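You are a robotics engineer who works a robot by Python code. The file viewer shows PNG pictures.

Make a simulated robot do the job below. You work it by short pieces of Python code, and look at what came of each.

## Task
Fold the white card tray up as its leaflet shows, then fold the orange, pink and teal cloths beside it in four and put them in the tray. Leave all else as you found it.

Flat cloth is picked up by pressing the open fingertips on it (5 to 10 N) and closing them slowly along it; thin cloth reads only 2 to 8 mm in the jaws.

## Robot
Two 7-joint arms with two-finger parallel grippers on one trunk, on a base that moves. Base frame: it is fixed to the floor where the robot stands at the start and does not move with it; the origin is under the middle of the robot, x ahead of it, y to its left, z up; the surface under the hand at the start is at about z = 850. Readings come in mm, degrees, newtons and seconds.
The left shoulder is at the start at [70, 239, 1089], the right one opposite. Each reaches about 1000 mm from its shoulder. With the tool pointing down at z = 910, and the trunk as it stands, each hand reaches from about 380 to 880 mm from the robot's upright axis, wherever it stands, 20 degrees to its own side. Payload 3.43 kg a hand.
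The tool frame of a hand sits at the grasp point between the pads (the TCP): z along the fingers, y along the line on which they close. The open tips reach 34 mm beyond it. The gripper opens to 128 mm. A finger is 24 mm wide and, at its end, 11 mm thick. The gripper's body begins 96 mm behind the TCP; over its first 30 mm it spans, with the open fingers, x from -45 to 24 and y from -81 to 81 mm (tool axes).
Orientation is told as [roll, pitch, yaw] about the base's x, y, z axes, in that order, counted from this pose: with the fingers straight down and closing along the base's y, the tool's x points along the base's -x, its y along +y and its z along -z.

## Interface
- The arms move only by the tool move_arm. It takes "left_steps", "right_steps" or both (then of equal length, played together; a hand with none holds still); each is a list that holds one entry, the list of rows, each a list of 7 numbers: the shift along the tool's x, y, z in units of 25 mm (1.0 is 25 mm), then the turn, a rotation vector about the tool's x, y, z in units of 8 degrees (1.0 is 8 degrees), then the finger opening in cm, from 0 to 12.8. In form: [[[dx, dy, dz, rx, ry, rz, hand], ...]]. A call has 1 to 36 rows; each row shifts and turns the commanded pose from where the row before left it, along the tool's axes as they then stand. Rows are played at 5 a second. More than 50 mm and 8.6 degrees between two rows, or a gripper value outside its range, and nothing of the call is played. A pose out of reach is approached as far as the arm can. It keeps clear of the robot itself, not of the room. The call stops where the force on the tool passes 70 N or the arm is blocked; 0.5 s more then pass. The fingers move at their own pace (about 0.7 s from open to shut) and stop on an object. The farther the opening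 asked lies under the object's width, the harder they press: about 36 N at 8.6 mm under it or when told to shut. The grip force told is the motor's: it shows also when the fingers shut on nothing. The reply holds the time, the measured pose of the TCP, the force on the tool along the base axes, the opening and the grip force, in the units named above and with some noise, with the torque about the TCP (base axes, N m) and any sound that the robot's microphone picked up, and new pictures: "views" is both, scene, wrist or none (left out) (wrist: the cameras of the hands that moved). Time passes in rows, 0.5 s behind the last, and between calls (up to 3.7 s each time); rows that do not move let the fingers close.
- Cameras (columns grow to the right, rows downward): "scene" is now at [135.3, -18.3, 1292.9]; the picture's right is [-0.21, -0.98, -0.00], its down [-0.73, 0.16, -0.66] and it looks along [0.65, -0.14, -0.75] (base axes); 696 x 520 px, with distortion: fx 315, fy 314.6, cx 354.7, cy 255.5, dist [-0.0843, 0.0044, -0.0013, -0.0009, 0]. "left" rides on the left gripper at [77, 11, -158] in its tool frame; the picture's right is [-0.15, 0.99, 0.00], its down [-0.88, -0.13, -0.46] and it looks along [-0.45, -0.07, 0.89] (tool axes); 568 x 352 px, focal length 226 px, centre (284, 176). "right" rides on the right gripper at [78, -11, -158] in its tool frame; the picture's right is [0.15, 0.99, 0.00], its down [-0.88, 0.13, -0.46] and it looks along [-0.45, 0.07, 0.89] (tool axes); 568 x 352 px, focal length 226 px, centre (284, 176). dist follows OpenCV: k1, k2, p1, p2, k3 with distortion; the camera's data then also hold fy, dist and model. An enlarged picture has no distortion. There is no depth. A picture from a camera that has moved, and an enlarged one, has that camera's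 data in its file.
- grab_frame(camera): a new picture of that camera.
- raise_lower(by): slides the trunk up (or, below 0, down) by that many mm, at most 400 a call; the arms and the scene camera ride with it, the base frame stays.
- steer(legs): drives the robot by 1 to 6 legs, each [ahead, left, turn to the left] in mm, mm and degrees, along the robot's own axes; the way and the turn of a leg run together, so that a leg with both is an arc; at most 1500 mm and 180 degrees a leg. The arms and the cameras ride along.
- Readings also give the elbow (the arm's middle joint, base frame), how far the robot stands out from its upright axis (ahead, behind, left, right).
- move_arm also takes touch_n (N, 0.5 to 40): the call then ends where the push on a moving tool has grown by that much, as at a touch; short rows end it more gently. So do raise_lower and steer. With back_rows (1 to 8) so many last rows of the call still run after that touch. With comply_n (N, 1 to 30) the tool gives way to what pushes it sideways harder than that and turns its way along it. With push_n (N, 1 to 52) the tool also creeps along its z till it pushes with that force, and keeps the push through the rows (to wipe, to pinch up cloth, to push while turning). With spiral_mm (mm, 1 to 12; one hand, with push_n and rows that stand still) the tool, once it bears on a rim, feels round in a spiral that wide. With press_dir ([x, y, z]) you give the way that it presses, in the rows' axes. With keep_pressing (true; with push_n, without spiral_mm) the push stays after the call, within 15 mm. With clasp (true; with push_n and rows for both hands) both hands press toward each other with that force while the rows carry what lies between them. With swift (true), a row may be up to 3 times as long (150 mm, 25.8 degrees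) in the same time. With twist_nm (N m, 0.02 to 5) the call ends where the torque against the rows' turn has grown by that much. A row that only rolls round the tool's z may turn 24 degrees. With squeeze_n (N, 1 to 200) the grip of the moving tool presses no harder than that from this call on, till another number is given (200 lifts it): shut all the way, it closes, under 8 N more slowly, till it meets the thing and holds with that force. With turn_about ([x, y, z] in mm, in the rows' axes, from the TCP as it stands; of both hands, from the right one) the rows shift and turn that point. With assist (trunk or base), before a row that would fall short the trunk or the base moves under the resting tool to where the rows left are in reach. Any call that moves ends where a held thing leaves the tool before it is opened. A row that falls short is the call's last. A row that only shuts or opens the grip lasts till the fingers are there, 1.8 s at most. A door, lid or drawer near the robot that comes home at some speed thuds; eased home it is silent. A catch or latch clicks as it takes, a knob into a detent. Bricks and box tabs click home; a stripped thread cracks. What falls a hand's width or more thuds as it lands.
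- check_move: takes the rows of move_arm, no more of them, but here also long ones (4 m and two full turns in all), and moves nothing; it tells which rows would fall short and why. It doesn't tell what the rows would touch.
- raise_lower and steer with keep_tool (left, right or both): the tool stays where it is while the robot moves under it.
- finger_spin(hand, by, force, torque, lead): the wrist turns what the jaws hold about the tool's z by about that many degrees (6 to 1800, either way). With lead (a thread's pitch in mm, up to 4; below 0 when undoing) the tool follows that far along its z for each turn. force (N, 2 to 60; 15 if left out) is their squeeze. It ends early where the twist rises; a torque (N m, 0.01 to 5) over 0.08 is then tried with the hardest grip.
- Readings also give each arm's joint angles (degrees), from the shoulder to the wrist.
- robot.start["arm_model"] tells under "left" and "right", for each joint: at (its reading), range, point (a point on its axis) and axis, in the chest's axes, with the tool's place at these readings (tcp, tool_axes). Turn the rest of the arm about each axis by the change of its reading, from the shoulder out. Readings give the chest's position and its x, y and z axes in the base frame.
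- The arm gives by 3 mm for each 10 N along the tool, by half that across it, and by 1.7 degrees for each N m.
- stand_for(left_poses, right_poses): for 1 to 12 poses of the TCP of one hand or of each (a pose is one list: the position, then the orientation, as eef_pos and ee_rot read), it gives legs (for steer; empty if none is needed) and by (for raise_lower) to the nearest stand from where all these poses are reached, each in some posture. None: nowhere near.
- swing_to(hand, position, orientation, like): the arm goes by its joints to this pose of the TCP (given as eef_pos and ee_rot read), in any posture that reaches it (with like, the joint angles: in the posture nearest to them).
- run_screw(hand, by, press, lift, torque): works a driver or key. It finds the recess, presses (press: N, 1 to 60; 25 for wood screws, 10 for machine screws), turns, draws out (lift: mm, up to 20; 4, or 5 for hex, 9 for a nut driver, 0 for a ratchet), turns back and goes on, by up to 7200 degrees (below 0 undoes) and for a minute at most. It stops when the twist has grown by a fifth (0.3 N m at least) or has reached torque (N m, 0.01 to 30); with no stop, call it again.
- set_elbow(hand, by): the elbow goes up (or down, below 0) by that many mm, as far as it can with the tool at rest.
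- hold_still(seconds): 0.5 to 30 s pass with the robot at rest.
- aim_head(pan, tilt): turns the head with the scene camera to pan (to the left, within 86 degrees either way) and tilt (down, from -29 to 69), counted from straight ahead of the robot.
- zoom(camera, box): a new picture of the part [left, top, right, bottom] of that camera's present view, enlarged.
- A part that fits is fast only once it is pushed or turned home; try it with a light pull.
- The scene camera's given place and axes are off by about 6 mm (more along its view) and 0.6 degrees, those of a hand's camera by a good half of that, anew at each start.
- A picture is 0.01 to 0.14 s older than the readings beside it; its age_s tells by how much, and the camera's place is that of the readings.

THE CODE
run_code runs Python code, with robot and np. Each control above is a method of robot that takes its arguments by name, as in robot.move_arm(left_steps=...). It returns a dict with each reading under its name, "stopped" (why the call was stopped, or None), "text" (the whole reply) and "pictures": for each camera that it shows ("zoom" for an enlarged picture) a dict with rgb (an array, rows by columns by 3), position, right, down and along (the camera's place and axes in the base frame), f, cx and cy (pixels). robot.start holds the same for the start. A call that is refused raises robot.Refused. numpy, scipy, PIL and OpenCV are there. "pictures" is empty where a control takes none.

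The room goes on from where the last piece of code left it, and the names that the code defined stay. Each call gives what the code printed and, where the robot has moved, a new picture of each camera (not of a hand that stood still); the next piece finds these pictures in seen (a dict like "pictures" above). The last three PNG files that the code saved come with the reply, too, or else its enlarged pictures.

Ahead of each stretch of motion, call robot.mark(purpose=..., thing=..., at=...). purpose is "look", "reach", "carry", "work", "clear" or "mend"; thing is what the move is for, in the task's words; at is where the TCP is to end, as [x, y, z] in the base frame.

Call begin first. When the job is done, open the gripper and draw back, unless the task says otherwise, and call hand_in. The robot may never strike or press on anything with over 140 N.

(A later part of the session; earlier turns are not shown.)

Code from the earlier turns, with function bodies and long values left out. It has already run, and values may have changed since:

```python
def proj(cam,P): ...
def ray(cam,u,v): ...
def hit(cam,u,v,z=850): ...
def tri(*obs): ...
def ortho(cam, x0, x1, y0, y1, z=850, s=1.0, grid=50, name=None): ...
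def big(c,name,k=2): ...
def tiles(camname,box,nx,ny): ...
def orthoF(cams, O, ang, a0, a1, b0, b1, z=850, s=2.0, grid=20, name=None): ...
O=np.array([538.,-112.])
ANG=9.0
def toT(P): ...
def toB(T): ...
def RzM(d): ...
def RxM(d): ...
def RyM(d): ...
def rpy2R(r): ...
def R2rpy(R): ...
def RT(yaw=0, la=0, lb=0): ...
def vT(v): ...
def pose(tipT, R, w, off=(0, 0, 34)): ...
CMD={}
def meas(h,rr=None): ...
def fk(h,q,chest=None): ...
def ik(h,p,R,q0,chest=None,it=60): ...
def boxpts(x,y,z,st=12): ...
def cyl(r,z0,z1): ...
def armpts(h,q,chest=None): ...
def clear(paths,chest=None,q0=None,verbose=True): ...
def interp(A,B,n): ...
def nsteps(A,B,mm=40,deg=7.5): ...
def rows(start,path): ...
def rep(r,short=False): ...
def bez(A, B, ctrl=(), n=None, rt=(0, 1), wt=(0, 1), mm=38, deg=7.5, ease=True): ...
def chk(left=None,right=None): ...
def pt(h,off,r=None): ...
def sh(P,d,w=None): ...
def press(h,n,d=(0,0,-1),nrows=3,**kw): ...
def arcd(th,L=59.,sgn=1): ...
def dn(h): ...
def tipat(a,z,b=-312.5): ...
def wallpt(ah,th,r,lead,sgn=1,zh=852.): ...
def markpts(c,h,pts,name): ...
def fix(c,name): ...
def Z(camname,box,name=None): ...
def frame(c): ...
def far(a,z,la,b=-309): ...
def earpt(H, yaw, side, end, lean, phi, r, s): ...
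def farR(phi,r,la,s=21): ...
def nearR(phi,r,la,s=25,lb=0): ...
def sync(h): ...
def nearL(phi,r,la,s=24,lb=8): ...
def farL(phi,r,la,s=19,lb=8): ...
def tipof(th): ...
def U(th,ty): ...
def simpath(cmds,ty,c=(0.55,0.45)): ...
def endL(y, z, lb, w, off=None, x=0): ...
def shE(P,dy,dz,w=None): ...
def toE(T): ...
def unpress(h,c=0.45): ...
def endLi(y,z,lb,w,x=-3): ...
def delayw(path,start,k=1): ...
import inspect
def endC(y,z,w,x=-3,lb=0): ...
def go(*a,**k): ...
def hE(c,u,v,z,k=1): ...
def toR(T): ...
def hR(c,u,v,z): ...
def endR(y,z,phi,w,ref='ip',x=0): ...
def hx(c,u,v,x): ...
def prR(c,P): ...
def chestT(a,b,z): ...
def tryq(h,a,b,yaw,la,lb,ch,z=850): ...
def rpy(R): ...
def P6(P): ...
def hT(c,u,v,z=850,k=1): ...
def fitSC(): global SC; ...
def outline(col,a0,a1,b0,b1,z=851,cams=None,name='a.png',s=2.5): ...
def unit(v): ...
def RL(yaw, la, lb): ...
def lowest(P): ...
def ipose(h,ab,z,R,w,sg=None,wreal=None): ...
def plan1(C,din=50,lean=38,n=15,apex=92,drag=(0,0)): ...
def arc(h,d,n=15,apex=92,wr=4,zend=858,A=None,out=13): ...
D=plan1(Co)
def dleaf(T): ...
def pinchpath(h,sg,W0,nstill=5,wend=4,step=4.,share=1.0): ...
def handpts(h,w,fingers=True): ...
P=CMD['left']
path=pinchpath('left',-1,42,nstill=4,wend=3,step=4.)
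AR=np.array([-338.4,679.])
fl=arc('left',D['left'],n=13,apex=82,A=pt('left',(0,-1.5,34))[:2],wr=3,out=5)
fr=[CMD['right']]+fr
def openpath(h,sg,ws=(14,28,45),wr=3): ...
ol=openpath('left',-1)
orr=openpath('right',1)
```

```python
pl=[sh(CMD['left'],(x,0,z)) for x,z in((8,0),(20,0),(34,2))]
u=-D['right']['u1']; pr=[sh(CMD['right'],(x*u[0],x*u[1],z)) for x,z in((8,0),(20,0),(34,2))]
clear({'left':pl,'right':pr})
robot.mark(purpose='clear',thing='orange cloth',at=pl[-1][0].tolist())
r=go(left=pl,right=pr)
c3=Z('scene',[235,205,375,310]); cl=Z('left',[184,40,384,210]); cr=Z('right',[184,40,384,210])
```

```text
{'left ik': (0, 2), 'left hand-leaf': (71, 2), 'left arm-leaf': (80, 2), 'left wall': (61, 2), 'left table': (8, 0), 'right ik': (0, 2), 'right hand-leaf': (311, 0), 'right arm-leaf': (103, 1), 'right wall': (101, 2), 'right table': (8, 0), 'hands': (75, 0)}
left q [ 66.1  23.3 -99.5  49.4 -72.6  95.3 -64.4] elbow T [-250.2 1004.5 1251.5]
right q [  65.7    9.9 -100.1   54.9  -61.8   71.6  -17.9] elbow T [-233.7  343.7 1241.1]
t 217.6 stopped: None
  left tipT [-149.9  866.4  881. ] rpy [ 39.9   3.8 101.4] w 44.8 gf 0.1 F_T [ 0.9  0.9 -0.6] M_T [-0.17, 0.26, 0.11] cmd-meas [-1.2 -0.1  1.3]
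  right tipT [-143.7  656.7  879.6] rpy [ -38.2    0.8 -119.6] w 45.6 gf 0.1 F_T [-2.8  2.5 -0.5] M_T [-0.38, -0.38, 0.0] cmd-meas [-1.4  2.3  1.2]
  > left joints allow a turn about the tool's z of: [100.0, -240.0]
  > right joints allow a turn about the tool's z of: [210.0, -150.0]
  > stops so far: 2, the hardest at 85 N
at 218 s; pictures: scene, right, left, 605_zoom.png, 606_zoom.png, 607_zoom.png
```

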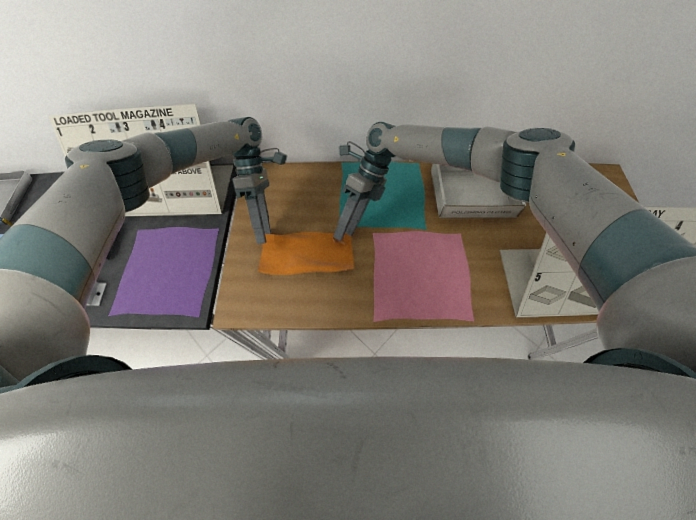

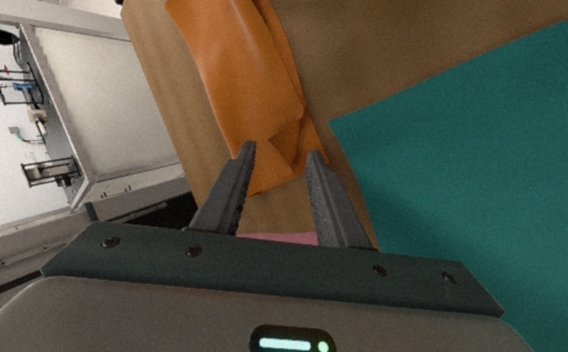

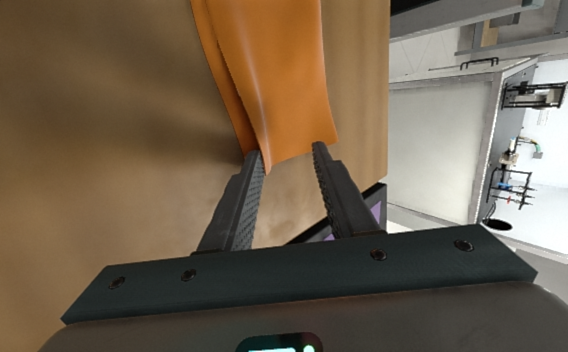

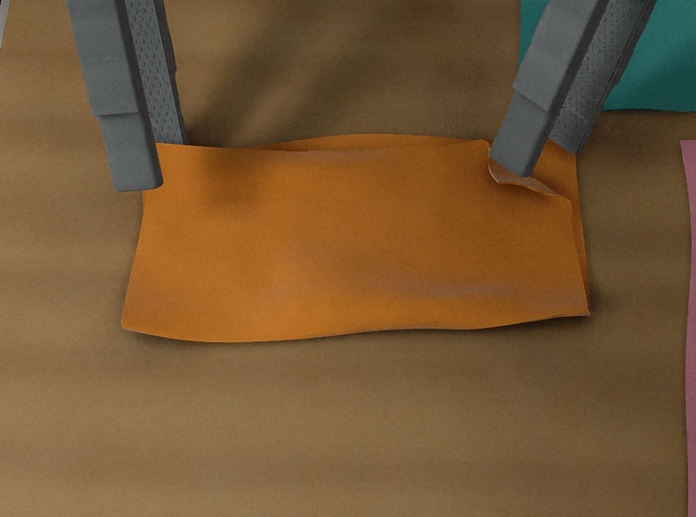

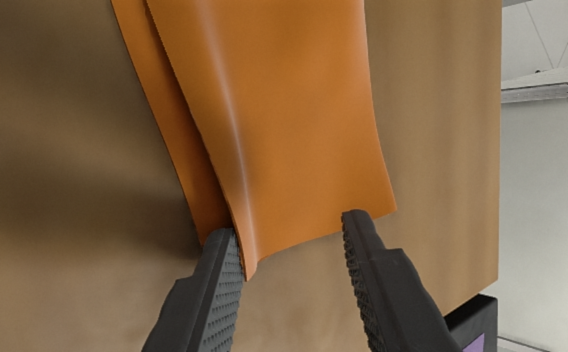

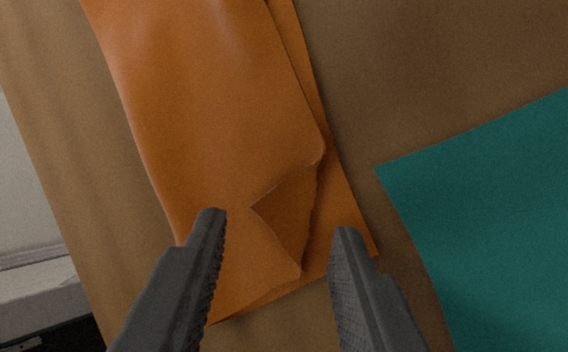

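```python
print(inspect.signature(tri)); 
c3=Z('scene',[322,222,362,252],'a.png')
w=45.6
print('upper pad edge',pt('right',(0,-w/2,34)),'upper back',pt('right',(0,-w/2-11,34)),'lower',pt('right',(0,w/2,34)))
for z in(855,865,875,885): print(z,hT(cr,250,207,z),hT(cr,325,150,z),hT(cr,300,275,z))
print(hT(cr,379,255,851.5))
```

```text
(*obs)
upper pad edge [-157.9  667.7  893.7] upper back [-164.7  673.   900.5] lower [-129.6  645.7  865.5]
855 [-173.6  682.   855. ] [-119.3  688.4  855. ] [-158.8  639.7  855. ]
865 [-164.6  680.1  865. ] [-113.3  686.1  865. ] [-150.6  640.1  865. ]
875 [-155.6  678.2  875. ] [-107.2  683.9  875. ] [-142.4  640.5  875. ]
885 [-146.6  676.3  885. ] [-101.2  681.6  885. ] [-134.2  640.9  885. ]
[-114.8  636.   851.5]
at 218 s; pictures: a.png
```

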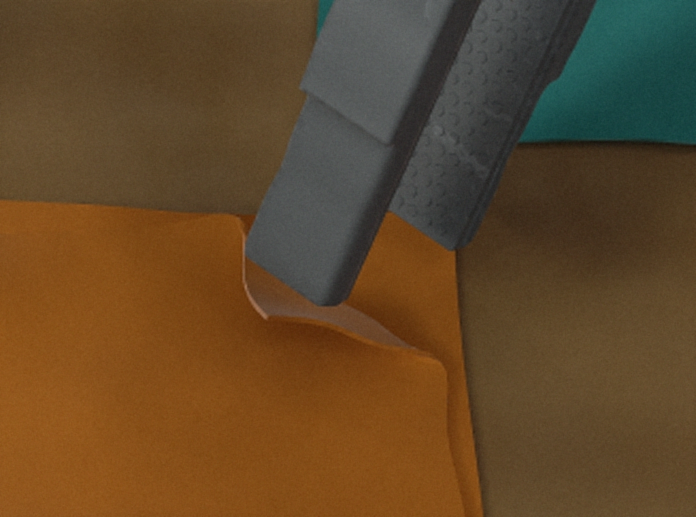

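```python
def tri2(c1,uv1,c2,uv2):
    A=np.zeros((3,3));b=np.zeros(3)
    for c,uv in((c1,uv1),(c2,uv2)):
        d=unit(ray(c,*uv)); M=np.eye(3)-np.outer(d,d); A+=M; b+=M@c['position']
    return toT(np.linalg.solve(A,b))
tip=tri2(c3,(268,318),cr,(250,207)); print(tip, tri2(c3,(443,365),cr,(300,275)), tri2(c3,(238,217),cr,(325,150)))
```

```text
[-157.7  678.2  872.7] [-159.9  639.2  853.6] [-119.7  687.5  854.3]
at 218 s; pictures: none, as the robot has not moved
```

```python
u=np.array([0.72,-0.69]); Rv=RL(-133,0,0)
def lead(ab,z,R=Rv,w=0): return pose([ab[0],ab[1],z],R,w,(0,11+w/2,34))
S=tip[:2]-8*u
B=lead(S,861)
A=CMD['right']
rp=bez(A,B,ctrl=[toT(A[0])+np.array([-8,8,30]),toT(B[0])+np.array([0,0,45])],n=8,rt=(0,0.75),wt=(0.25,0.7))
print([np.round(toT(P[0]+P[1]@np.array([0,P[2]/2+11,34]))).tolist() for P in rp])
rp+=[lead(S+u*d,z) for d,z in((12,860),(26,859),(42,858),(58,858),(72,861))]
WR=pose([-170,480,1010],RL(-170,0,0),44)
rp+=bez(rp[-1],WR,ctrl=[toT(rp[-1][0])+np.array([15,-20,60])],n=8)
A=CMD['left']; A1=sh(A,(14,0,4))
BL=pose([-184,866,880],RL(180,0,0),48)
lp=[A1]+bez(A1,BL,ctrl=[toT(A1[0])+np.array([10,5,55]),toT(BL[0])+np.array([0,10,40])],n=16,rt=(0.05,1))
chk(left=lp,right=rp)
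robot.mark(purpose='work',thing='orange cloth: stroke the curled corner flat',at=rp[12][0].tolist())
r=go(left=lp,right=rp)
C2=outline('orange',-290,-95,610,920,z=853,name='a.png',s=3); cl=Z('left',[120,20,420,260],'b.png')
```

```text
[[-123.0, 641.0, 867.0], [-123.0, 642.0, 875.0], [-132.0, 650.0, 886.0], [-144.0, 663.0, 892.0], [-155.0, 675.0, 889.0], [-161.0, 681.0, 880.0], [-163.0, 683.0, 870.0], [-163.0, 684.0, 861.0]]
{'left ik': (0, 20), 'left hand-leaf': (57, 4), 'left arm-leaf': (74, 2), 'left wall': (47, 0), 'left table': (14, 0), 'right ik': (0, 20), 'right hand-leaf': (163, 20), 'right arm-leaf': (111, 0), 'right wall': (123, 0), 'right table': (8, 10), 'hands': (41, 7)}
left q [  69.5   44.2 -106.2  106.9 -114.9   66.4   70.3] elbow T [-313.9 1141.2 1297.2]
right q [  96.7   30.1 -123.   113.2  -96.7   60.4   73.1] elbow T [-237.1  195.2 1449.4]
21 rows: every row is in reach
t 222.5 stopped: None
  left tipT [-183.   865.6  878.7] rpy [   0.1    0.3 -170.8] w 47.8 gf 0.1 F_T [-0.1  0.1  0.3] M_T [0.0, 0.01, 0.01] cmd-meas [-0.9  0.3  1.3]
  right tipT [-169.9  478.6 1008.7] rpy [   0.     0.2 -161.2] w 44.0 gf 0.0 F_T [0.2 0.3 0.2] M_T [-0.05, 0.06, -0.01] cmd-meas [0.  1.4 1.3]
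  > left joints allow a turn about the tool's z of: [250.0, -110.0]
  > right joints allow a turn about the tool's z of: [100.0, -240.0]
  > stops so far: 2, the hardest at 85 N
orange {'FL': [-139.8, 873.8], 'FR': [-114.5, 630.8], 'NL': [-228.5, 873.8], 'NR': [-225.5, 622.5]} area cm2 260
at 223 s; pictures: scene, right, left, a.png, b.png
```

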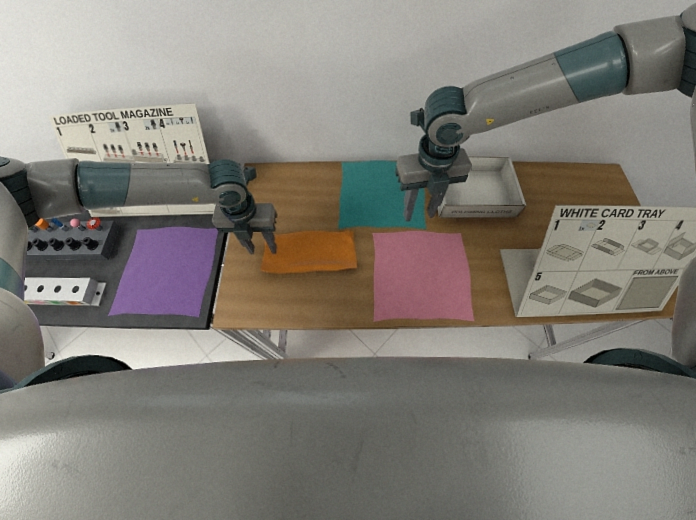

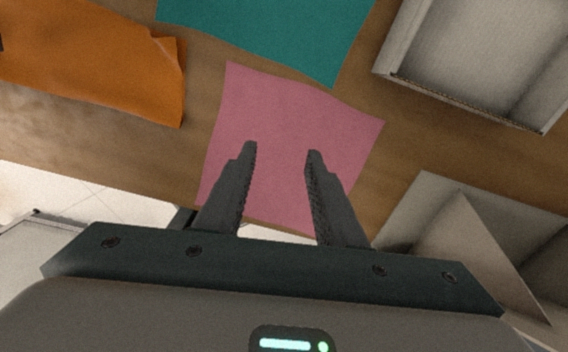

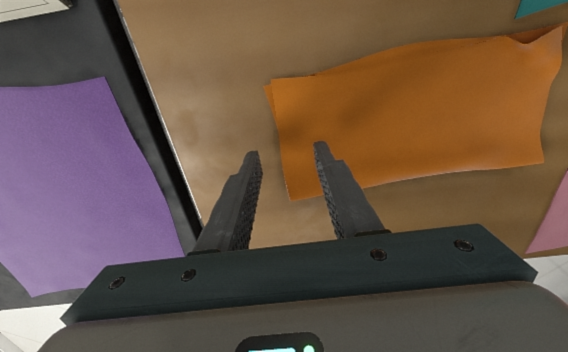

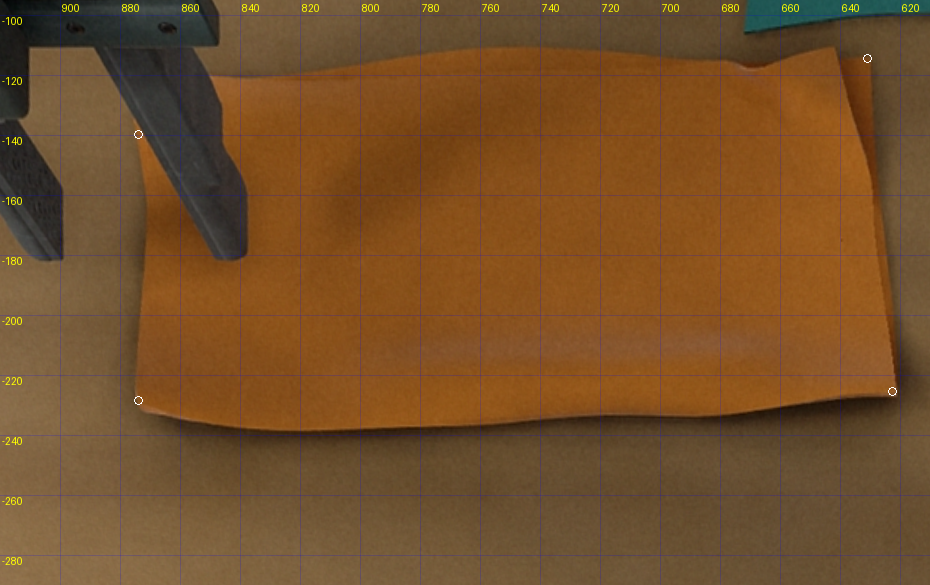

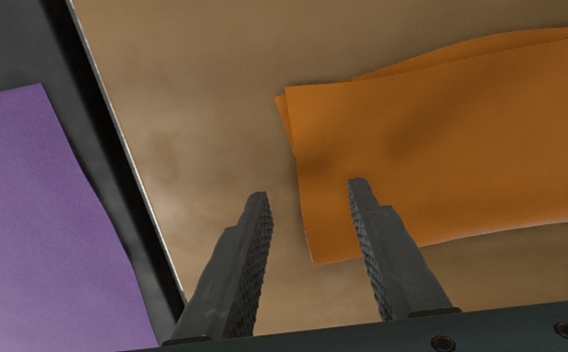

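```python
c1=Z('right',[120,10,220,80],'a.png'); c2=Z('scene',[332,222,366,248],'b.png')
orthoF([frame('left'),cl],O,ANG,-260,-95,760,920,853,4,10,'c.png')
```

```text
at 223 s; pictures: a.png, b.png, c.png
```

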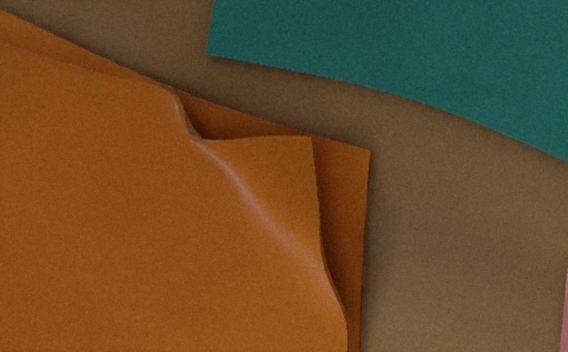

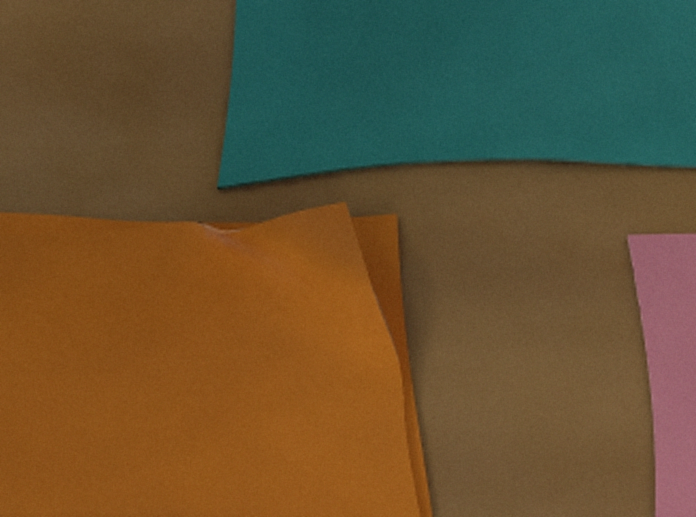

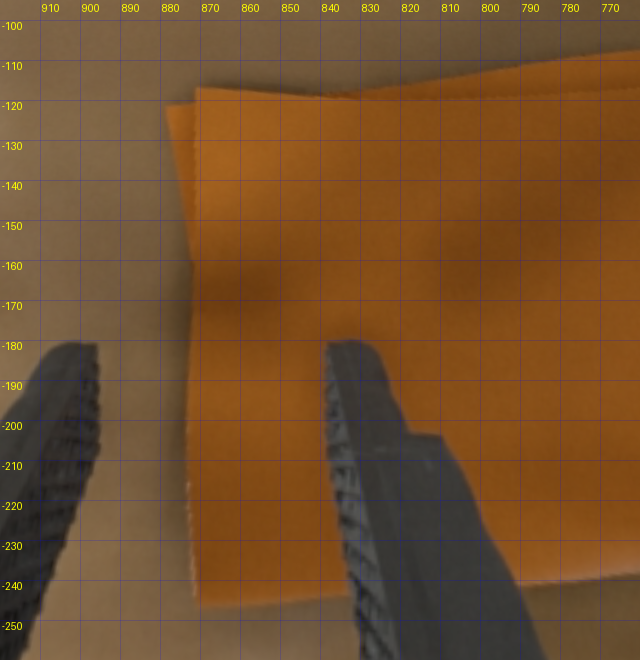

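```python
W0=46
B=ipose('left',(-173,829.5),860,RL(180,0,2),W0,sg=1)
lp=bez(CMD['left'],B,ctrl=[toT(B[0])+np.array([0,0,14])],n=3)
robot.mark(purpose='reach',thing='orange cloth: left end of the doubled strip',at=B[0].tolist())
r=go(left=lp)
path=pinchpath('left',1,W0,nstill=5,wend=5,step=4.)
robot.mark(purpose='work',thing='orange cloth: pinch both layers',at=path[-1][0].tolist())
r=go(left=path,push_n=8)
cl=Z('left',[204,60,364,200]); c3=Z('scene',[245,215,325,285]); c1=Z('right',[0,0,130,110])
```

```text
t 223.5 stopped: None
  left tipT [-172.1  852.3  858. ] rpy [   1.9    0.1 -170.8] w 47.8 gf 0.1 F_T [ 0.2 -0.1  0. ] M_T [0.03, 0.05, 0.02] cmd-meas [-0.8  0.2  1.2]
  right tipT [-169.8  478.  1008.2] rpy [   0.     0.2 -161.1] w 44.0 gf 0.0 F_T [0.  0.2 0.3] M_T [-0.05, 0.02, -0.02] cmd-meas [-0.1  2.   1.8]
  > left joints allow a turn about the tool's z of: [250.0, -110.0]
  > stops so far: 2, the hardest at 85 N
t 227.0 stopped: None
  left tipT [-171.2  832.4  853.2] rpy [   2.     0.1 -170.9] w 7.3 gf 32.7 F_T [-0.2  2.7 10.3] M_T [0.04, -0.02, -0.02] cmd-meas [0. 0. 0.]
  right tipT [-170.2  478.  1008.2] rpy [   0.     0.2 -161.1] w 44.0 gf 0.1 F_T [-0.   0.5  0.5] M_T [-0.1, 0.01, -0.01] cmd-meas [0.3 2.1 1.8]
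  > left joints allow a turn about the tool's z of: [250.0, -110.0]
  > stops so far: 2, the hardest at 85 N
at 227 s; pictures: scene, left, 621_zoom.png, 622_zoom.png, 623_zoom.png
```

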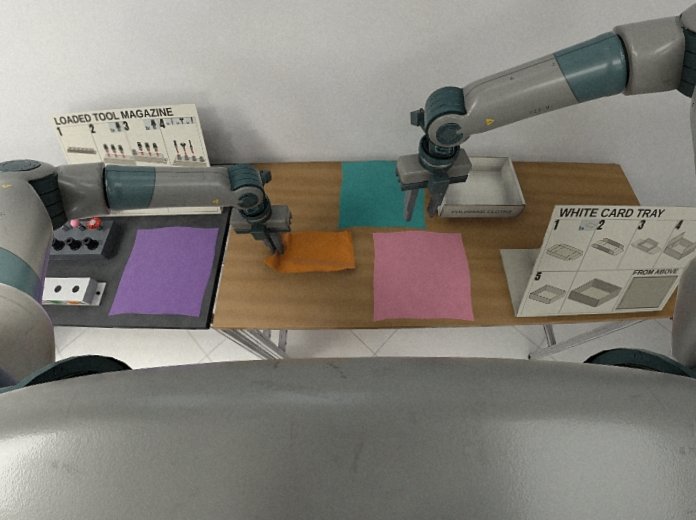

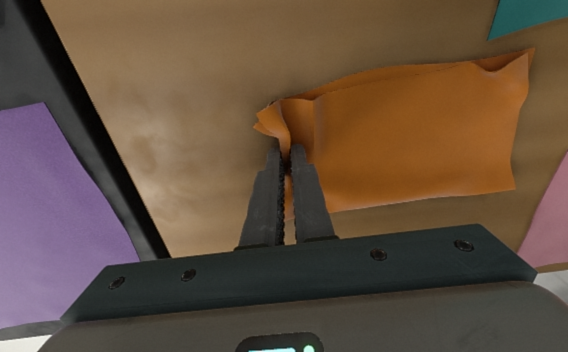

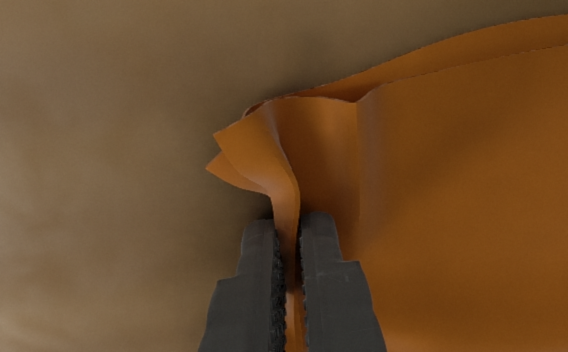

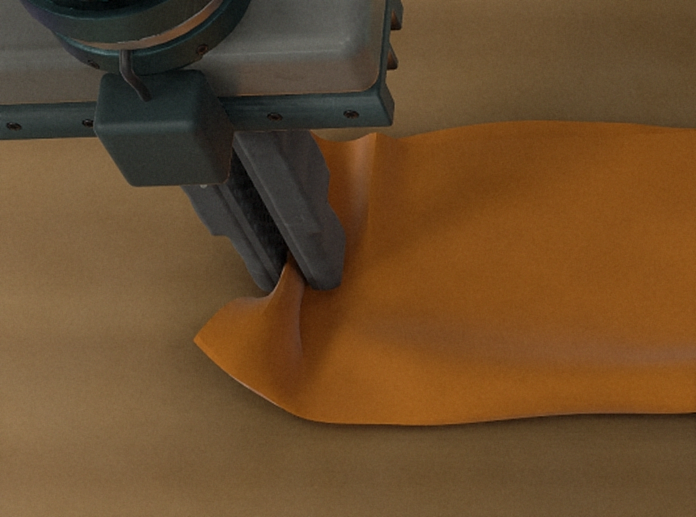

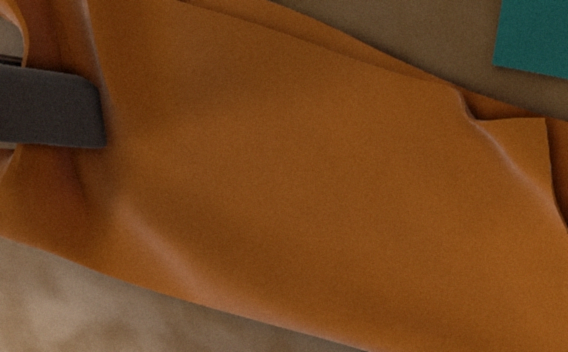

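```python
def arc2(h,A,B,yaw,L,sg,wr,n=12,apex=84,zend=860,z0=853,L0=(0,0),yaw1=None):
    path=[]; A=np.asarray(A,float);B=np.asarray(B,float); L=np.asarray(L,float); L0=np.asarray(L0,float)
    yaw1=yaw if yaw1 is None else yaw1
    for i in range(1,n+1):
        t=i/n; x=(1-np.cos(np.pi*t))/2*0.7+0.3*t
        hgt=apex*(1-(2*x-1)**2)**0.85 if x<1 else 0
        l=L0*(1-t)+L*t**1.4
        P=ipose(h,A+(B-A)*x,z0+hgt,RL(yaw+(yaw1-yaw)*t,*l),0,sg=sg,wreal=wr)
        lo=lowest((P[0],P[1],wr)); need=z0+(zend-z0)*min(1,t*4)
        if lo<need: P=sh(P,(0,0,need-lo))
        path.append(P)
    return path
A=pt('left',(0,3.6,34))[:2]; print(A)
lp=arc2('left',A,(-166,671),180,(0,-42),1,7,L0=(0,2),yaw1=182)
WR=pose([-110,300,1040],RL(-180,0,0),50)
rp=bez(CMD['right'],WR,n=9)
chk(left=lp,right=rp)
robot.mark(purpose='work',thing='orange cloth: fold it in four',at=lp[-1][0].tolist())
r=go(left=lp,right=rp)
cl=Z('left',[184,40,384,210]); c3=Z('scene',[290,210,380,285])
```

```text
[-171.2  828.8]
{'left ik': (0, 11), 'left hand-leaf': (184, 0), 'left arm-leaf': (214, 11), 'left wall': (218, 10), 'left table': (12, 11), 'right ik': (0, 11), 'right hand-leaf': (74, 6), 'right arm-leaf': (182, 7), 'right wall': (163, 8), 'right table': (162, 0), 'hands': (83, 11)}
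left q [  66.6   -8.  -115.9   64.3 -109.3  102.5   84.2] elbow T [-241.5  775.3 1240.6]
right q [ 102.4   47.8 -126.4  103.2  -87.5   61.7   52. ] elbow T [-318.7   86.2 1468.4]
12 rows: every row is in reach
t 230.7 stopped: None
  left tipT [-166.9  673.1  865.7] rpy [ -42.     1.4 -169.5] w 5.1 gf 23.9 F_T [ 0.   0.1 -1.4] M_T [0.11, 0.01, -0.09] cmd-meas [0.8 0.5 4.2]
  right tipT [-111.1  297.8 1038.1] rpy [  -0.2    0.3 -171.2] w 50.0 gf 0.1 F_T [ 0.5 -0.3  0.2] M_T [0.05, 0.07, -0.02] cmd-meas [1.3 2.3 1.9]
  > left joints allow a turn about the tool's z of: [260.0, -90.0]
  > right joints allow a turn about the tool's z of: [120.0, -220.0]
  > stops so far: 2, the hardest at 85 N
at 231 s; pictures: scene, right, left, 627_zoom.png, 628_zoom.png
```

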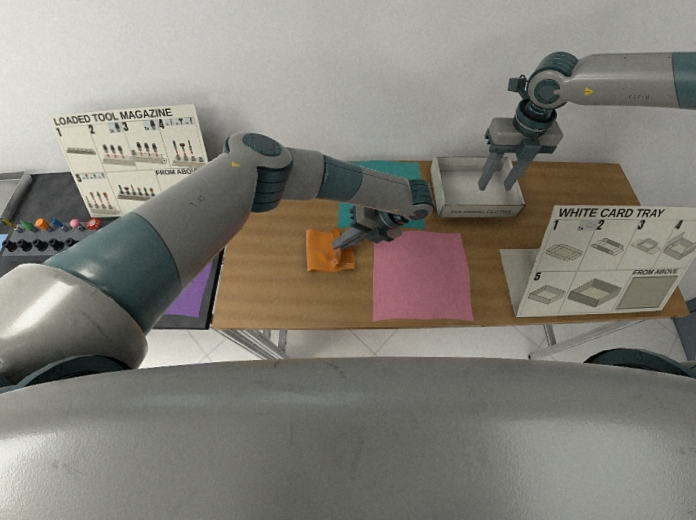

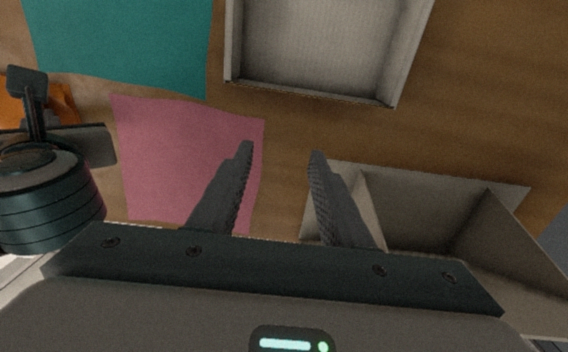

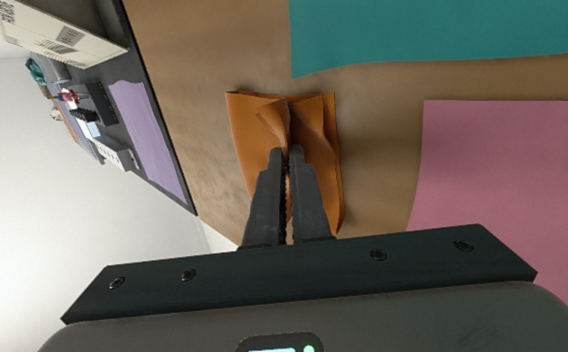

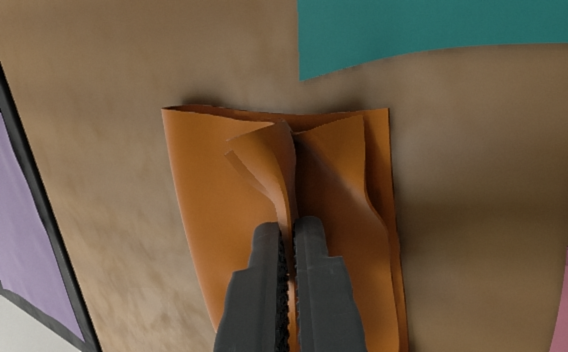

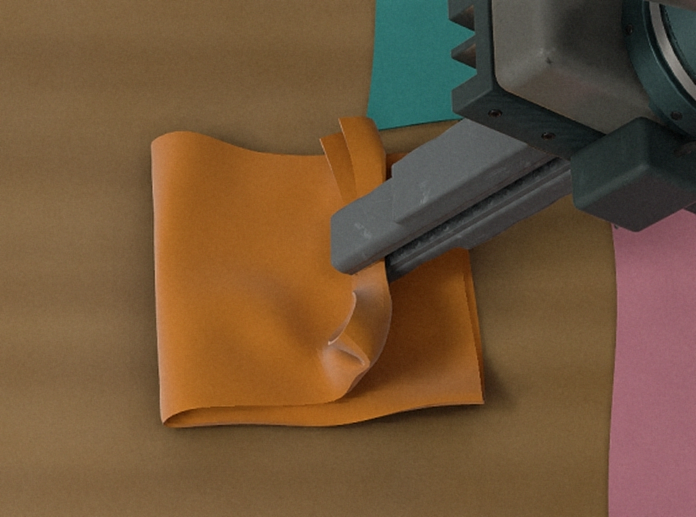

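```python
def upper(h,ab,z,yaw,L,w,sg): return pose([ab[0],ab[1],z],RL(yaw,*L),w,(0,-sg*w/2,34))
def release(h,sg,E,u,yaw,lean,zs=863,wr=5,run=50):
    # E: hold point, u: outward unit; lower finger leaves, upper finger strokes the hem out
    E=np.asarray(E,float);u=np.asarray(u,float)
    p=openpath(h,sg,ws=(18,36),wr=wr)
    for d,z,l,w in((-28,zs+21,lean-7,38),(-29,zs+17,lean-14,40),(-28,zs+12,lean-21,40),(-24,zs+7,max(0,lean-28),40),(-15,zs+3,max(0,lean-35),40),(-3,zs+1,0,40),(12,zs,0,40),(28,zs,0,40),(run,zs+1,0,40)):
        P=upper(h,E+u*d,z,yaw,u*l,w,sg); lo=lowest(P)
        if lo<zs-2: P=sh(P,(0,0,zs-2-lo))
        p.append(P)
    return p
lp=release('left',1,(-166,671),(0.035,-1),182,42,zs=865)
lp+=[sh(lp[-1],(0,-6,14)),sh(lp[-1],(-5,-8,45))]
chk(left=lp)
robot.mark(purpose='clear',thing='orange cloth: let go and stroke the hem flat',at=lp[-1][0].tolist())
r=go(left=lp)
cl=Z('left',[60,20,340,230]); c3=Z('scene',[290,210,380,285])
```

```text
{'left ik': (0, 12), 'left hand-leaf': (194, 0), 'left arm-leaf': (218, 0), 'left wall': (214, 2), 'left table': (11, 1), 'right ik': (0, 0), 'right hand-leaf': (80, 0), 'right arm-leaf': (182, 0), 'right wall': (163, 0), 'right table': (190, 0), 'hands': (88, 0)}
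left q [  69.1   11.6  -99.7   93.  -111.7   77.8   87.6] elbow T [-223.8  916.1 1263.8]
13 rows: every row is in reach
t 233.9 stopped: None
  left tipT [-169.5  592.4  907.2] rpy [   0.     0.3 -169.1] w 41.0 gf 0.1 F_T [-0.4 -0.2 -0.9] M_T [0.05, -0.05, 0.01] cmd-meas [1.2 0.6 3.8]
  right tipT [-111.4  297.9 1038.2] rpy [  -0.2    0.3 -171.2] w 50.0 gf 0.0 F_T [-0.1  0.1  0.2] M_T [-0.04, -0.0, 0.0] cmd-meas [1.6 2.2 1.8]
  > left joints allow a turn about the tool's z of: [260.0, -120.0]
  > stops so far: 2, the hardest at 85 N
at 234 s; pictures: scene, left, 632_zoom.png, 633_zoom.png
```

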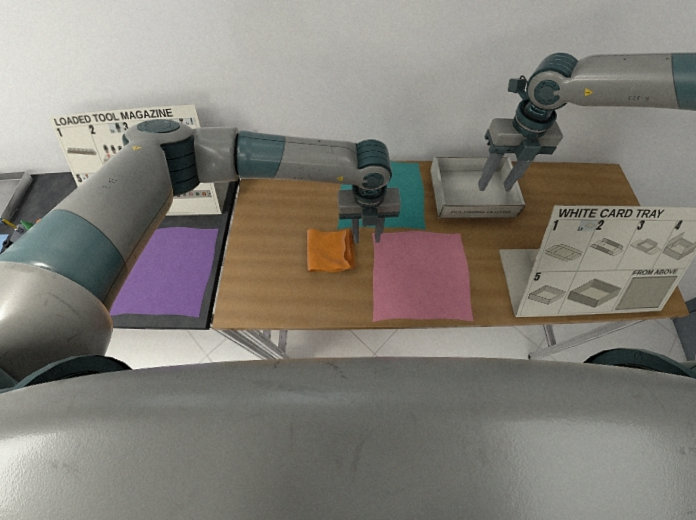

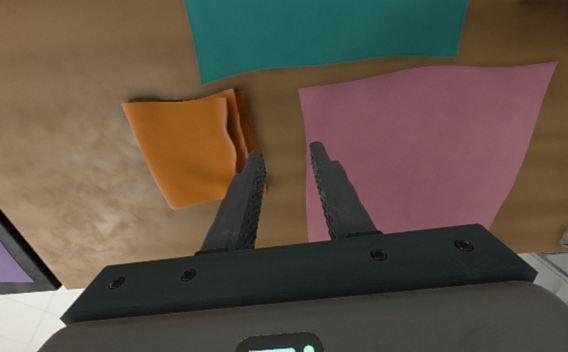

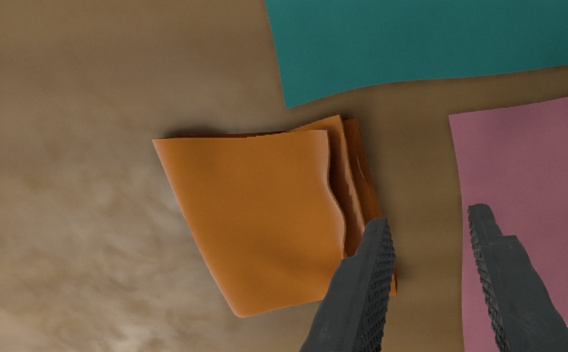

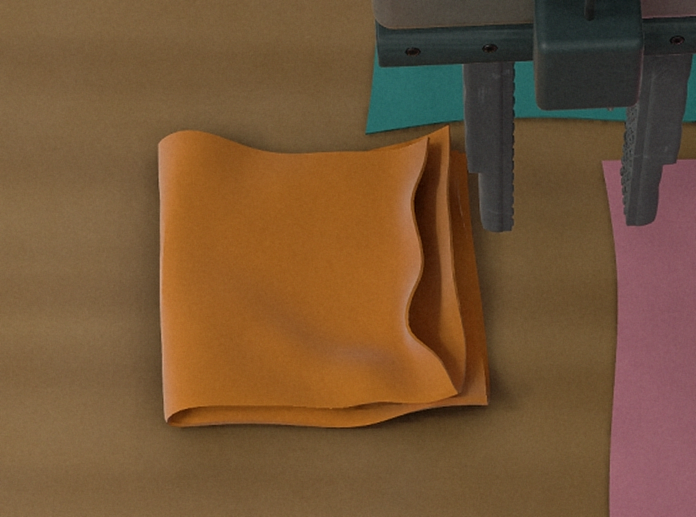

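```python
C2=outline('orange',-260,-95,600,790,z=857,name='a.png',s=4)
cl=frame('left')
print([hT(cl,*uv,857) for uv in((122,103),(173,209))])
A=CMD['left']; WL=pose([-300,930,1000],RL(95,0,0),42)
lp=bez(A,WL,ctrl=[toT(A[0])+np.array([-10,40,80])],n=14)
A=CMD['right']; BR=pose([-174,733,890],RL(-179,0,4),42)
rp=[A]*2+bez(A,BR,ctrl=[toT(BR[0])+np.array([0,-60,130])],n=16)
chk(left=lp,right=rp)
```

```text
orange {'FL': [-106.9, 745.1], 'FR': [-106.9, 637.4], 'NL': [-236.6, 744.6], 'NR': [-229.6, 624.9]} area cm2 133
[array([-109.3,  758.2,  857. ]), array([-244.,  750.,  857.])]
{'left ik': (0, 17), 'left hand-leaf': (268, 12), 'left arm-leaf': (301, 0), 'left wall': (222, 0), 'left table': (67, 0), 'right ik': (0, 17), 'right hand-leaf': (77, 2), 'right arm-leaf': (182, 1), 'right wall': (163, 0), 'right table': (38, 17), 'hands': (38, 8)}
left q [  86.1   62.7 -116.4  135.4 -113.5   70.8   -7.7] elbow T [-398.1 1229.5 1392.7]
right q [  80.1   -7.1 -120.7   78.6  -94.9   63.4   88.5] elbow T [-209.   463.8 1332.9]
18 rows: every row is in reach
at 234 s; pictures: scene, a.png
```

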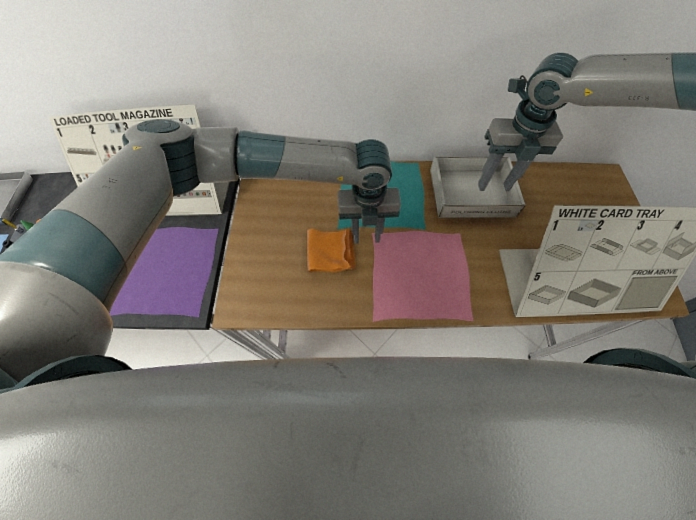

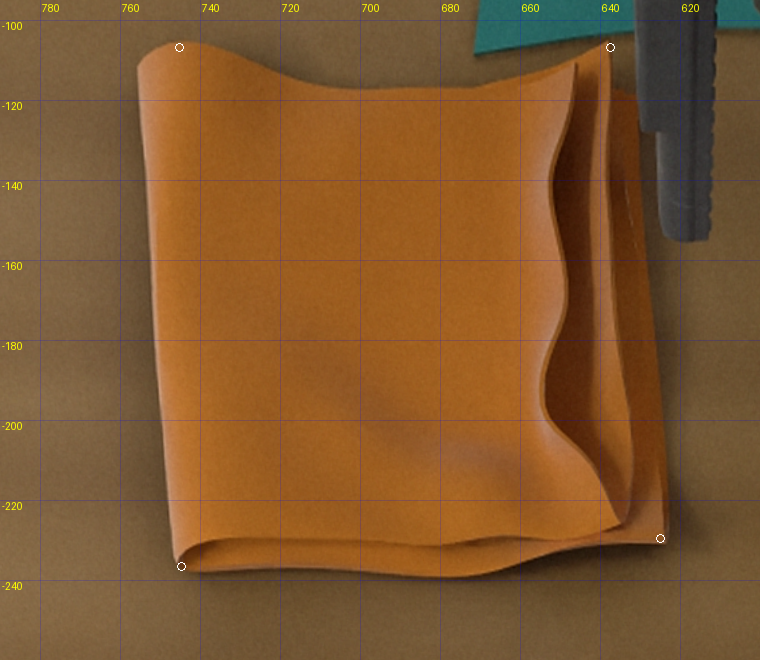

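```python
W0=46
BR=ipose('right',(-174,714),864,RL(-175.5,0,4),W0,sg=1)
A=CMD['right']
rp=[A]*3+bez(A,BR,ctrl=[toT(BR[0])+np.array([0,-30,150]),toT(BR[0])+np.array([0,0,70])],n=17)
chk(left=lp,right=rp)
robot.mark(purpose='reach',thing='folded orange cloth: its spine',at=BR[0].tolist())
r=go(left=lp,right=rp)
cr=Z('right',[184,40,404,230]); c3=Z('scene',[290,210,380,285])
```

```text
{'left ik': (0, 19), 'left hand-leaf': (268, 12), 'left arm-leaf': (301, 0), 'left wall': (222, 0), 'left table': (67, 0), 'right ik': (0, 19), 'right hand-leaf': (78, 3), 'right arm-leaf': (182, 2), 'right wall': (163, 0), 'right table': (10, 19), 'hands': (25, 8)}
left q [  86.1   62.7 -116.4  135.4 -113.5   70.8   -7.7] elbow T [-398.1 1229.5 1392.7]
right q [  77.3   -8.4 -122.1   75.   -95.7   61.9   84.1] elbow T [-215.7  473.2 1313.2]
20 rows: every row is in reach
Traceback (most recent call last):
  File "code136", line 7, in <module>
    r=go(left=lp,right=rp)
  File "code94", line 3, in go
    r=_go(*a,**k); LOG.append(r['text']); return r
  File "code11", line 28, in go
    r=robot.move_arm(**a,**kw); ST['r']=r
Refused: row 8 steps farther than a row can; nothing moved
at 234 s; pictures: scene
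```

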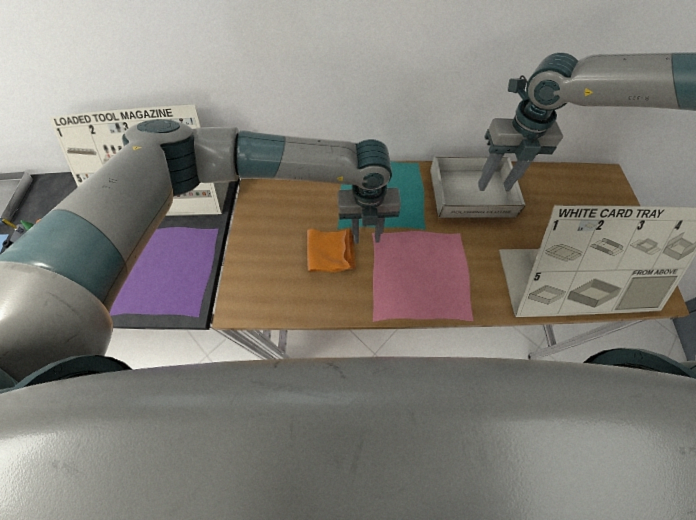

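```python
rp=[A]*3+bez(A,BR,ctrl=[toT(A[0])+np.array([-20,150,0]),toT(BR[0])+np.array([0,0,130])],mm=42)
chk(left=lp,right=rp)
robot.mark(purpose='reach',thing='folded orange cloth: its spine',at=BR[0].tolist())
r=go(left=lp,right=rp)
cr=Z('right',[184,40,404,230]); c3=Z('scene',[290,210,380,285])
```

```text
{'left ik': (0, 23), 'left hand-leaf': (268, 12), 'left arm-leaf': (301, 0), 'left wall': (222, 0), 'left table': (67, 0), 'right ik': (0, 23), 'right hand-leaf': (79, 4), 'right arm-leaf': (182, 2), 'right wall': (163, 0), 'right table': (10, 23), 'hands': (76, 23)}
left q [  86.1   62.7 -116.4  135.4 -113.5   70.8   -7.7] elbow T [-398.1 1229.5 1392.7]
right q [  77.3   -8.4 -122.    75.   -95.8   62.    84.1] elbow T [-215.7  472.9 1312.8]
24 rows: every row is in reach
t 240.1 stopped: None
  left tipT [-301.5  929.3  996. ] rpy [ -0.3   0.  104.1] w 41.0 gf 0.1 F_T [-0.1 -0.4 -0.8] M_T [0.09, 0.02, 0.0] cmd-meas [1.6 0.7 4. ]
  right tipT [-173.4  735.5  861.7] rpy [   3.9   -0.3 -167. ] w 47.0 gf 0.1 F_T [0.9 0.3 0.4] M_T [-0.06, 0.15, -0.02] cmd-meas [-2.4  1.4  0.7]
  > left joints allow a turn about the tool's z of: [170.0, -180.0]
  > right joints allow a turn about the tool's z of: [90.0, -250.0]
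  > stops so far: 2, the hardest at 85 N
at 240 s; pictures: scene, right, left, 645_zoom.png, 646_zoom.png
```

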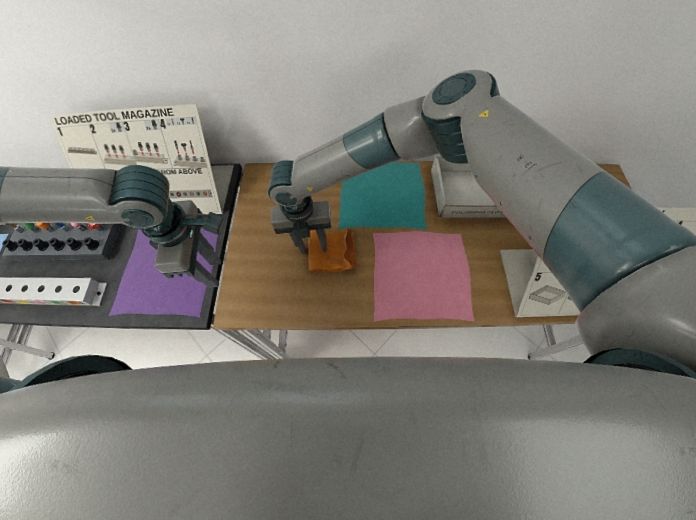

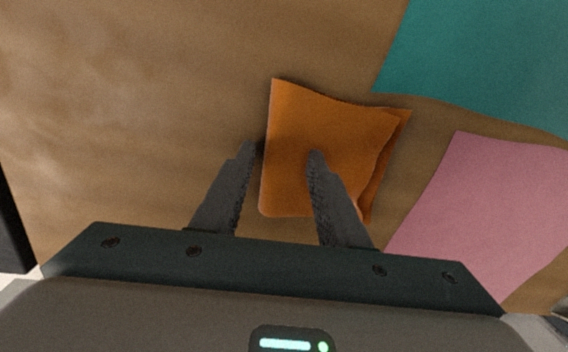

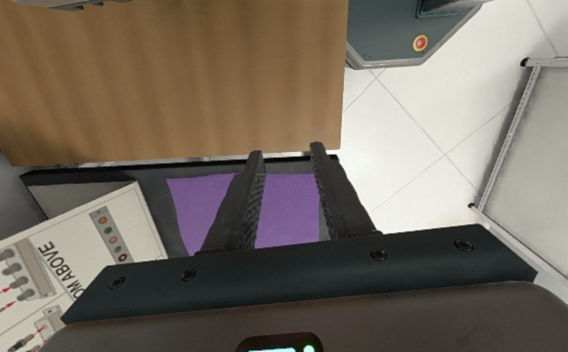

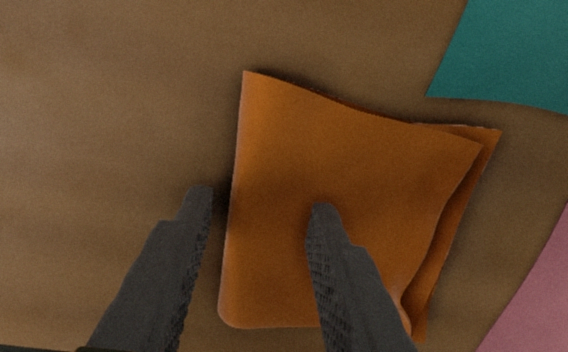

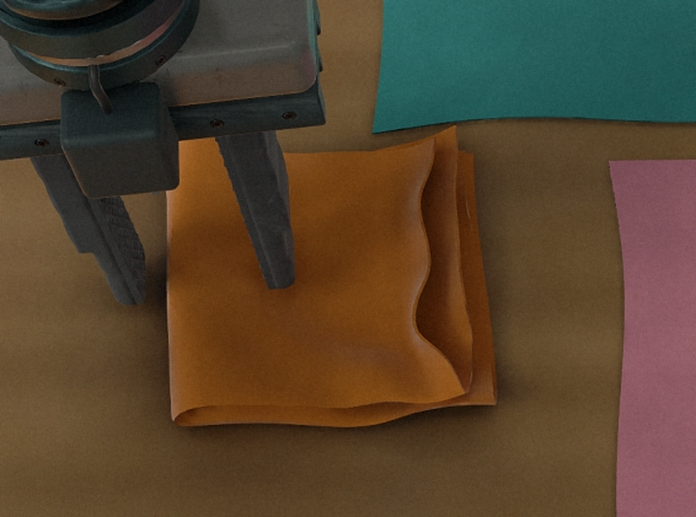

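```python
path=pinchpath('right',1,W0,nstill=5,wend=10,step=4.)
robot.mark(purpose='work',thing='folded orange cloth: pinch its spine',at=path[-1][0].tolist())
r=go(right=path,push_n=7,squeeze_n=18)
cr=Z('right',[184,40,404,230]); c3=Z('scene',[290,210,380,285])
```

```text
t 243.6 stopped: None
  left tipT [-301.9  929.2  996.1] rpy [ -0.3   0.1 104.1] w 41.0 gf 0.0 F_T [-0.  -0.3 -0.7] M_T [0.08, -0.0, 0.01] cmd-meas [2.  0.7 3.9]
  right tipT [-172.5  718.4  852.1] rpy [   3.6   -0.2 -167. ] w 13.2 gf 17.3 F_T [-0.   2.5  6.8] M_T [-0.08, 0.07, -0.01] cmd-meas [0. 0. 0.]
  > right joints allow a turn about the tool's z of: [90.0, -250.0]
  > stops so far: 2, the hardest at 85 N
at 244 s; pictures: scene, right, 649_zoom.png, 650_zoom.png
```

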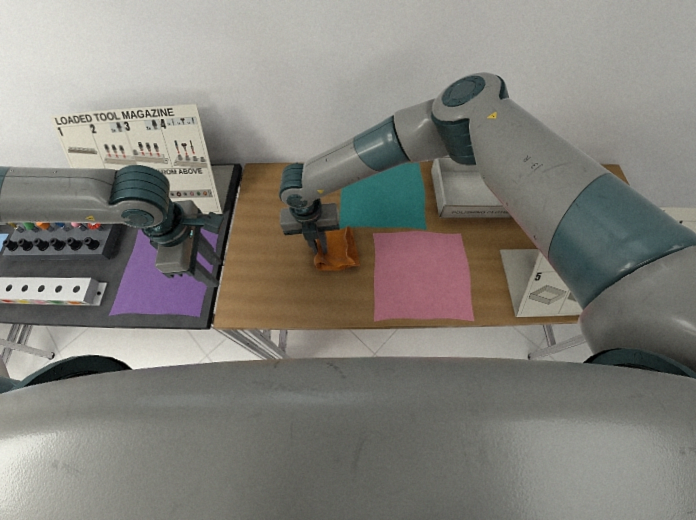

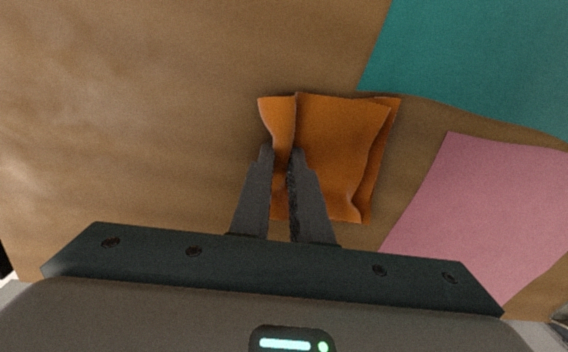

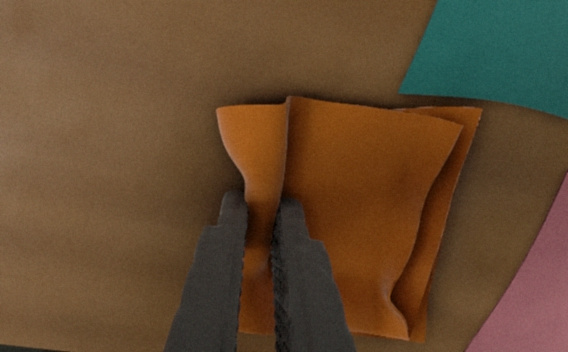

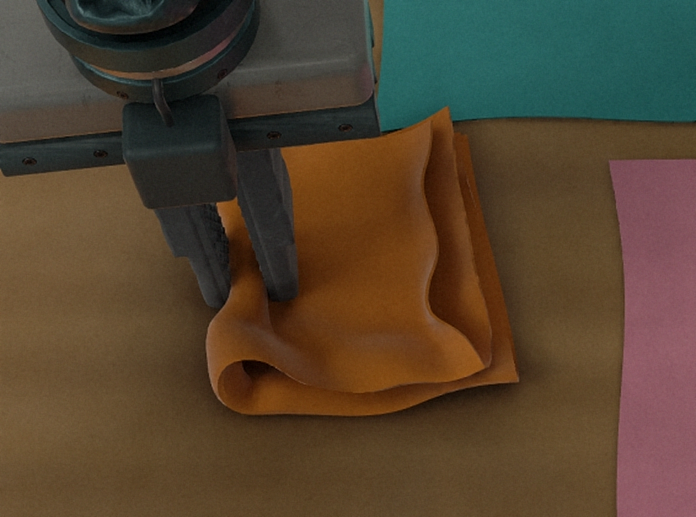

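```python
A=CMD['right']; A1=sh(A,(0,-2,10)); A2=sh(A,(0,-10,32))
BT=pose([15,262,1010],RL(-178,0,15),0)
rp=[A1,A2]+bez(A2,BT,ctrl=[toT(A2[0])+np.array([0,-60,150]),toT(BT[0])+np.array([-50,150,40])],mm=36)
chk(right=rp)
print([np.round(toT(P[0]+P[1]@np.array([0,0,34]))).tolist() for P in rp])
robot.mark(purpose='carry',thing='folded orange cloth: to the tray',at=BT[0].tolist())
r=go(right=rp)
cr=frame('right'); big(cr,'a.png',2); c3=Z('scene',[420,110,540,230],'b.png')
```

```text
{'left ik': (0, 0), 'left hand-leaf': (269, 0), 'left arm-leaf': (382, 0), 'left wall': (375, 0), 'left table': (150, 0), 'right ik': (0, 25), 'right hand-leaf': (170, 19), 'right arm-leaf': (202, 25), 'right wall': (38, 25), 'right table': (11, 0), 'hands': (92, 0)}
right q [  93.9   31.7 -124.8   72.4  -88.2   69.4   39.1] elbow T [-244.3  185.8 1431.4]
26 rows: every row is in reach
[[-172.0, 716.0, 862.0], [-172.0, 708.0, 884.0], [-172.0, 704.0, 893.0], [-172.0, 699.0, 903.0], [-171.0, 693.0, 913.0], [-169.0, 685.0, 924.0], [-166.0, 675.0, 937.0], [-162.0, 663.0, 950.0], [-156.0, 647.0, 963.0], [-148.0, 628.0, 976.0], [-138.0, 605.0, 989.0], [-126.0, 579.0, 1001.0], [-112.0, 550.0, 1010.0], [-97.0, 519.0, 1018.0], [-82.0, 487.0, 1024.0], [-67.0, 455.0, 1027.0], [-52.0, 424.0, 1028.0], [-39.0, 395.0, 1028.0], [-27.0, 369.0, 1027.0], [-17.0, 346.0, 1025.0], [-9.0, 326.0, 1022.0], [-2.0, 309.0, 1020.0], [4.0, 295.0, 1017.0], [8.0, 283.0, 1015.0], [12.0, 272.0, 1012.0], [15.0, 262.0, 1010.0]]
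t 249.4 stopped: None
  left tipT [-301.6  928.7  996.2] rpy [ -0.3   0.  104.1] w 41.0 gf 0.0 F_T [ 0.1  0.1 -0.3] M_T [0.01, 0.04, 0.0] cmd-meas [1.7 1.4 3.8]
  right tipT [  15.9  261.1 1009.2] rpy [  15.2   -0.6 -169.1] w 12.2 gf 16.3 F_T [ 2.1 -0.8  0.8] M_T [0.2, 0.38, -0.15] cmd-meas [-0.9  0.8  0.8]
  > right joints allow a turn about the tool's z of: [130.0, -210.0]
  > stops so far: 2, the hardest at 85 N
at 250 s; pictures: scene, right, a.png, b.png
```

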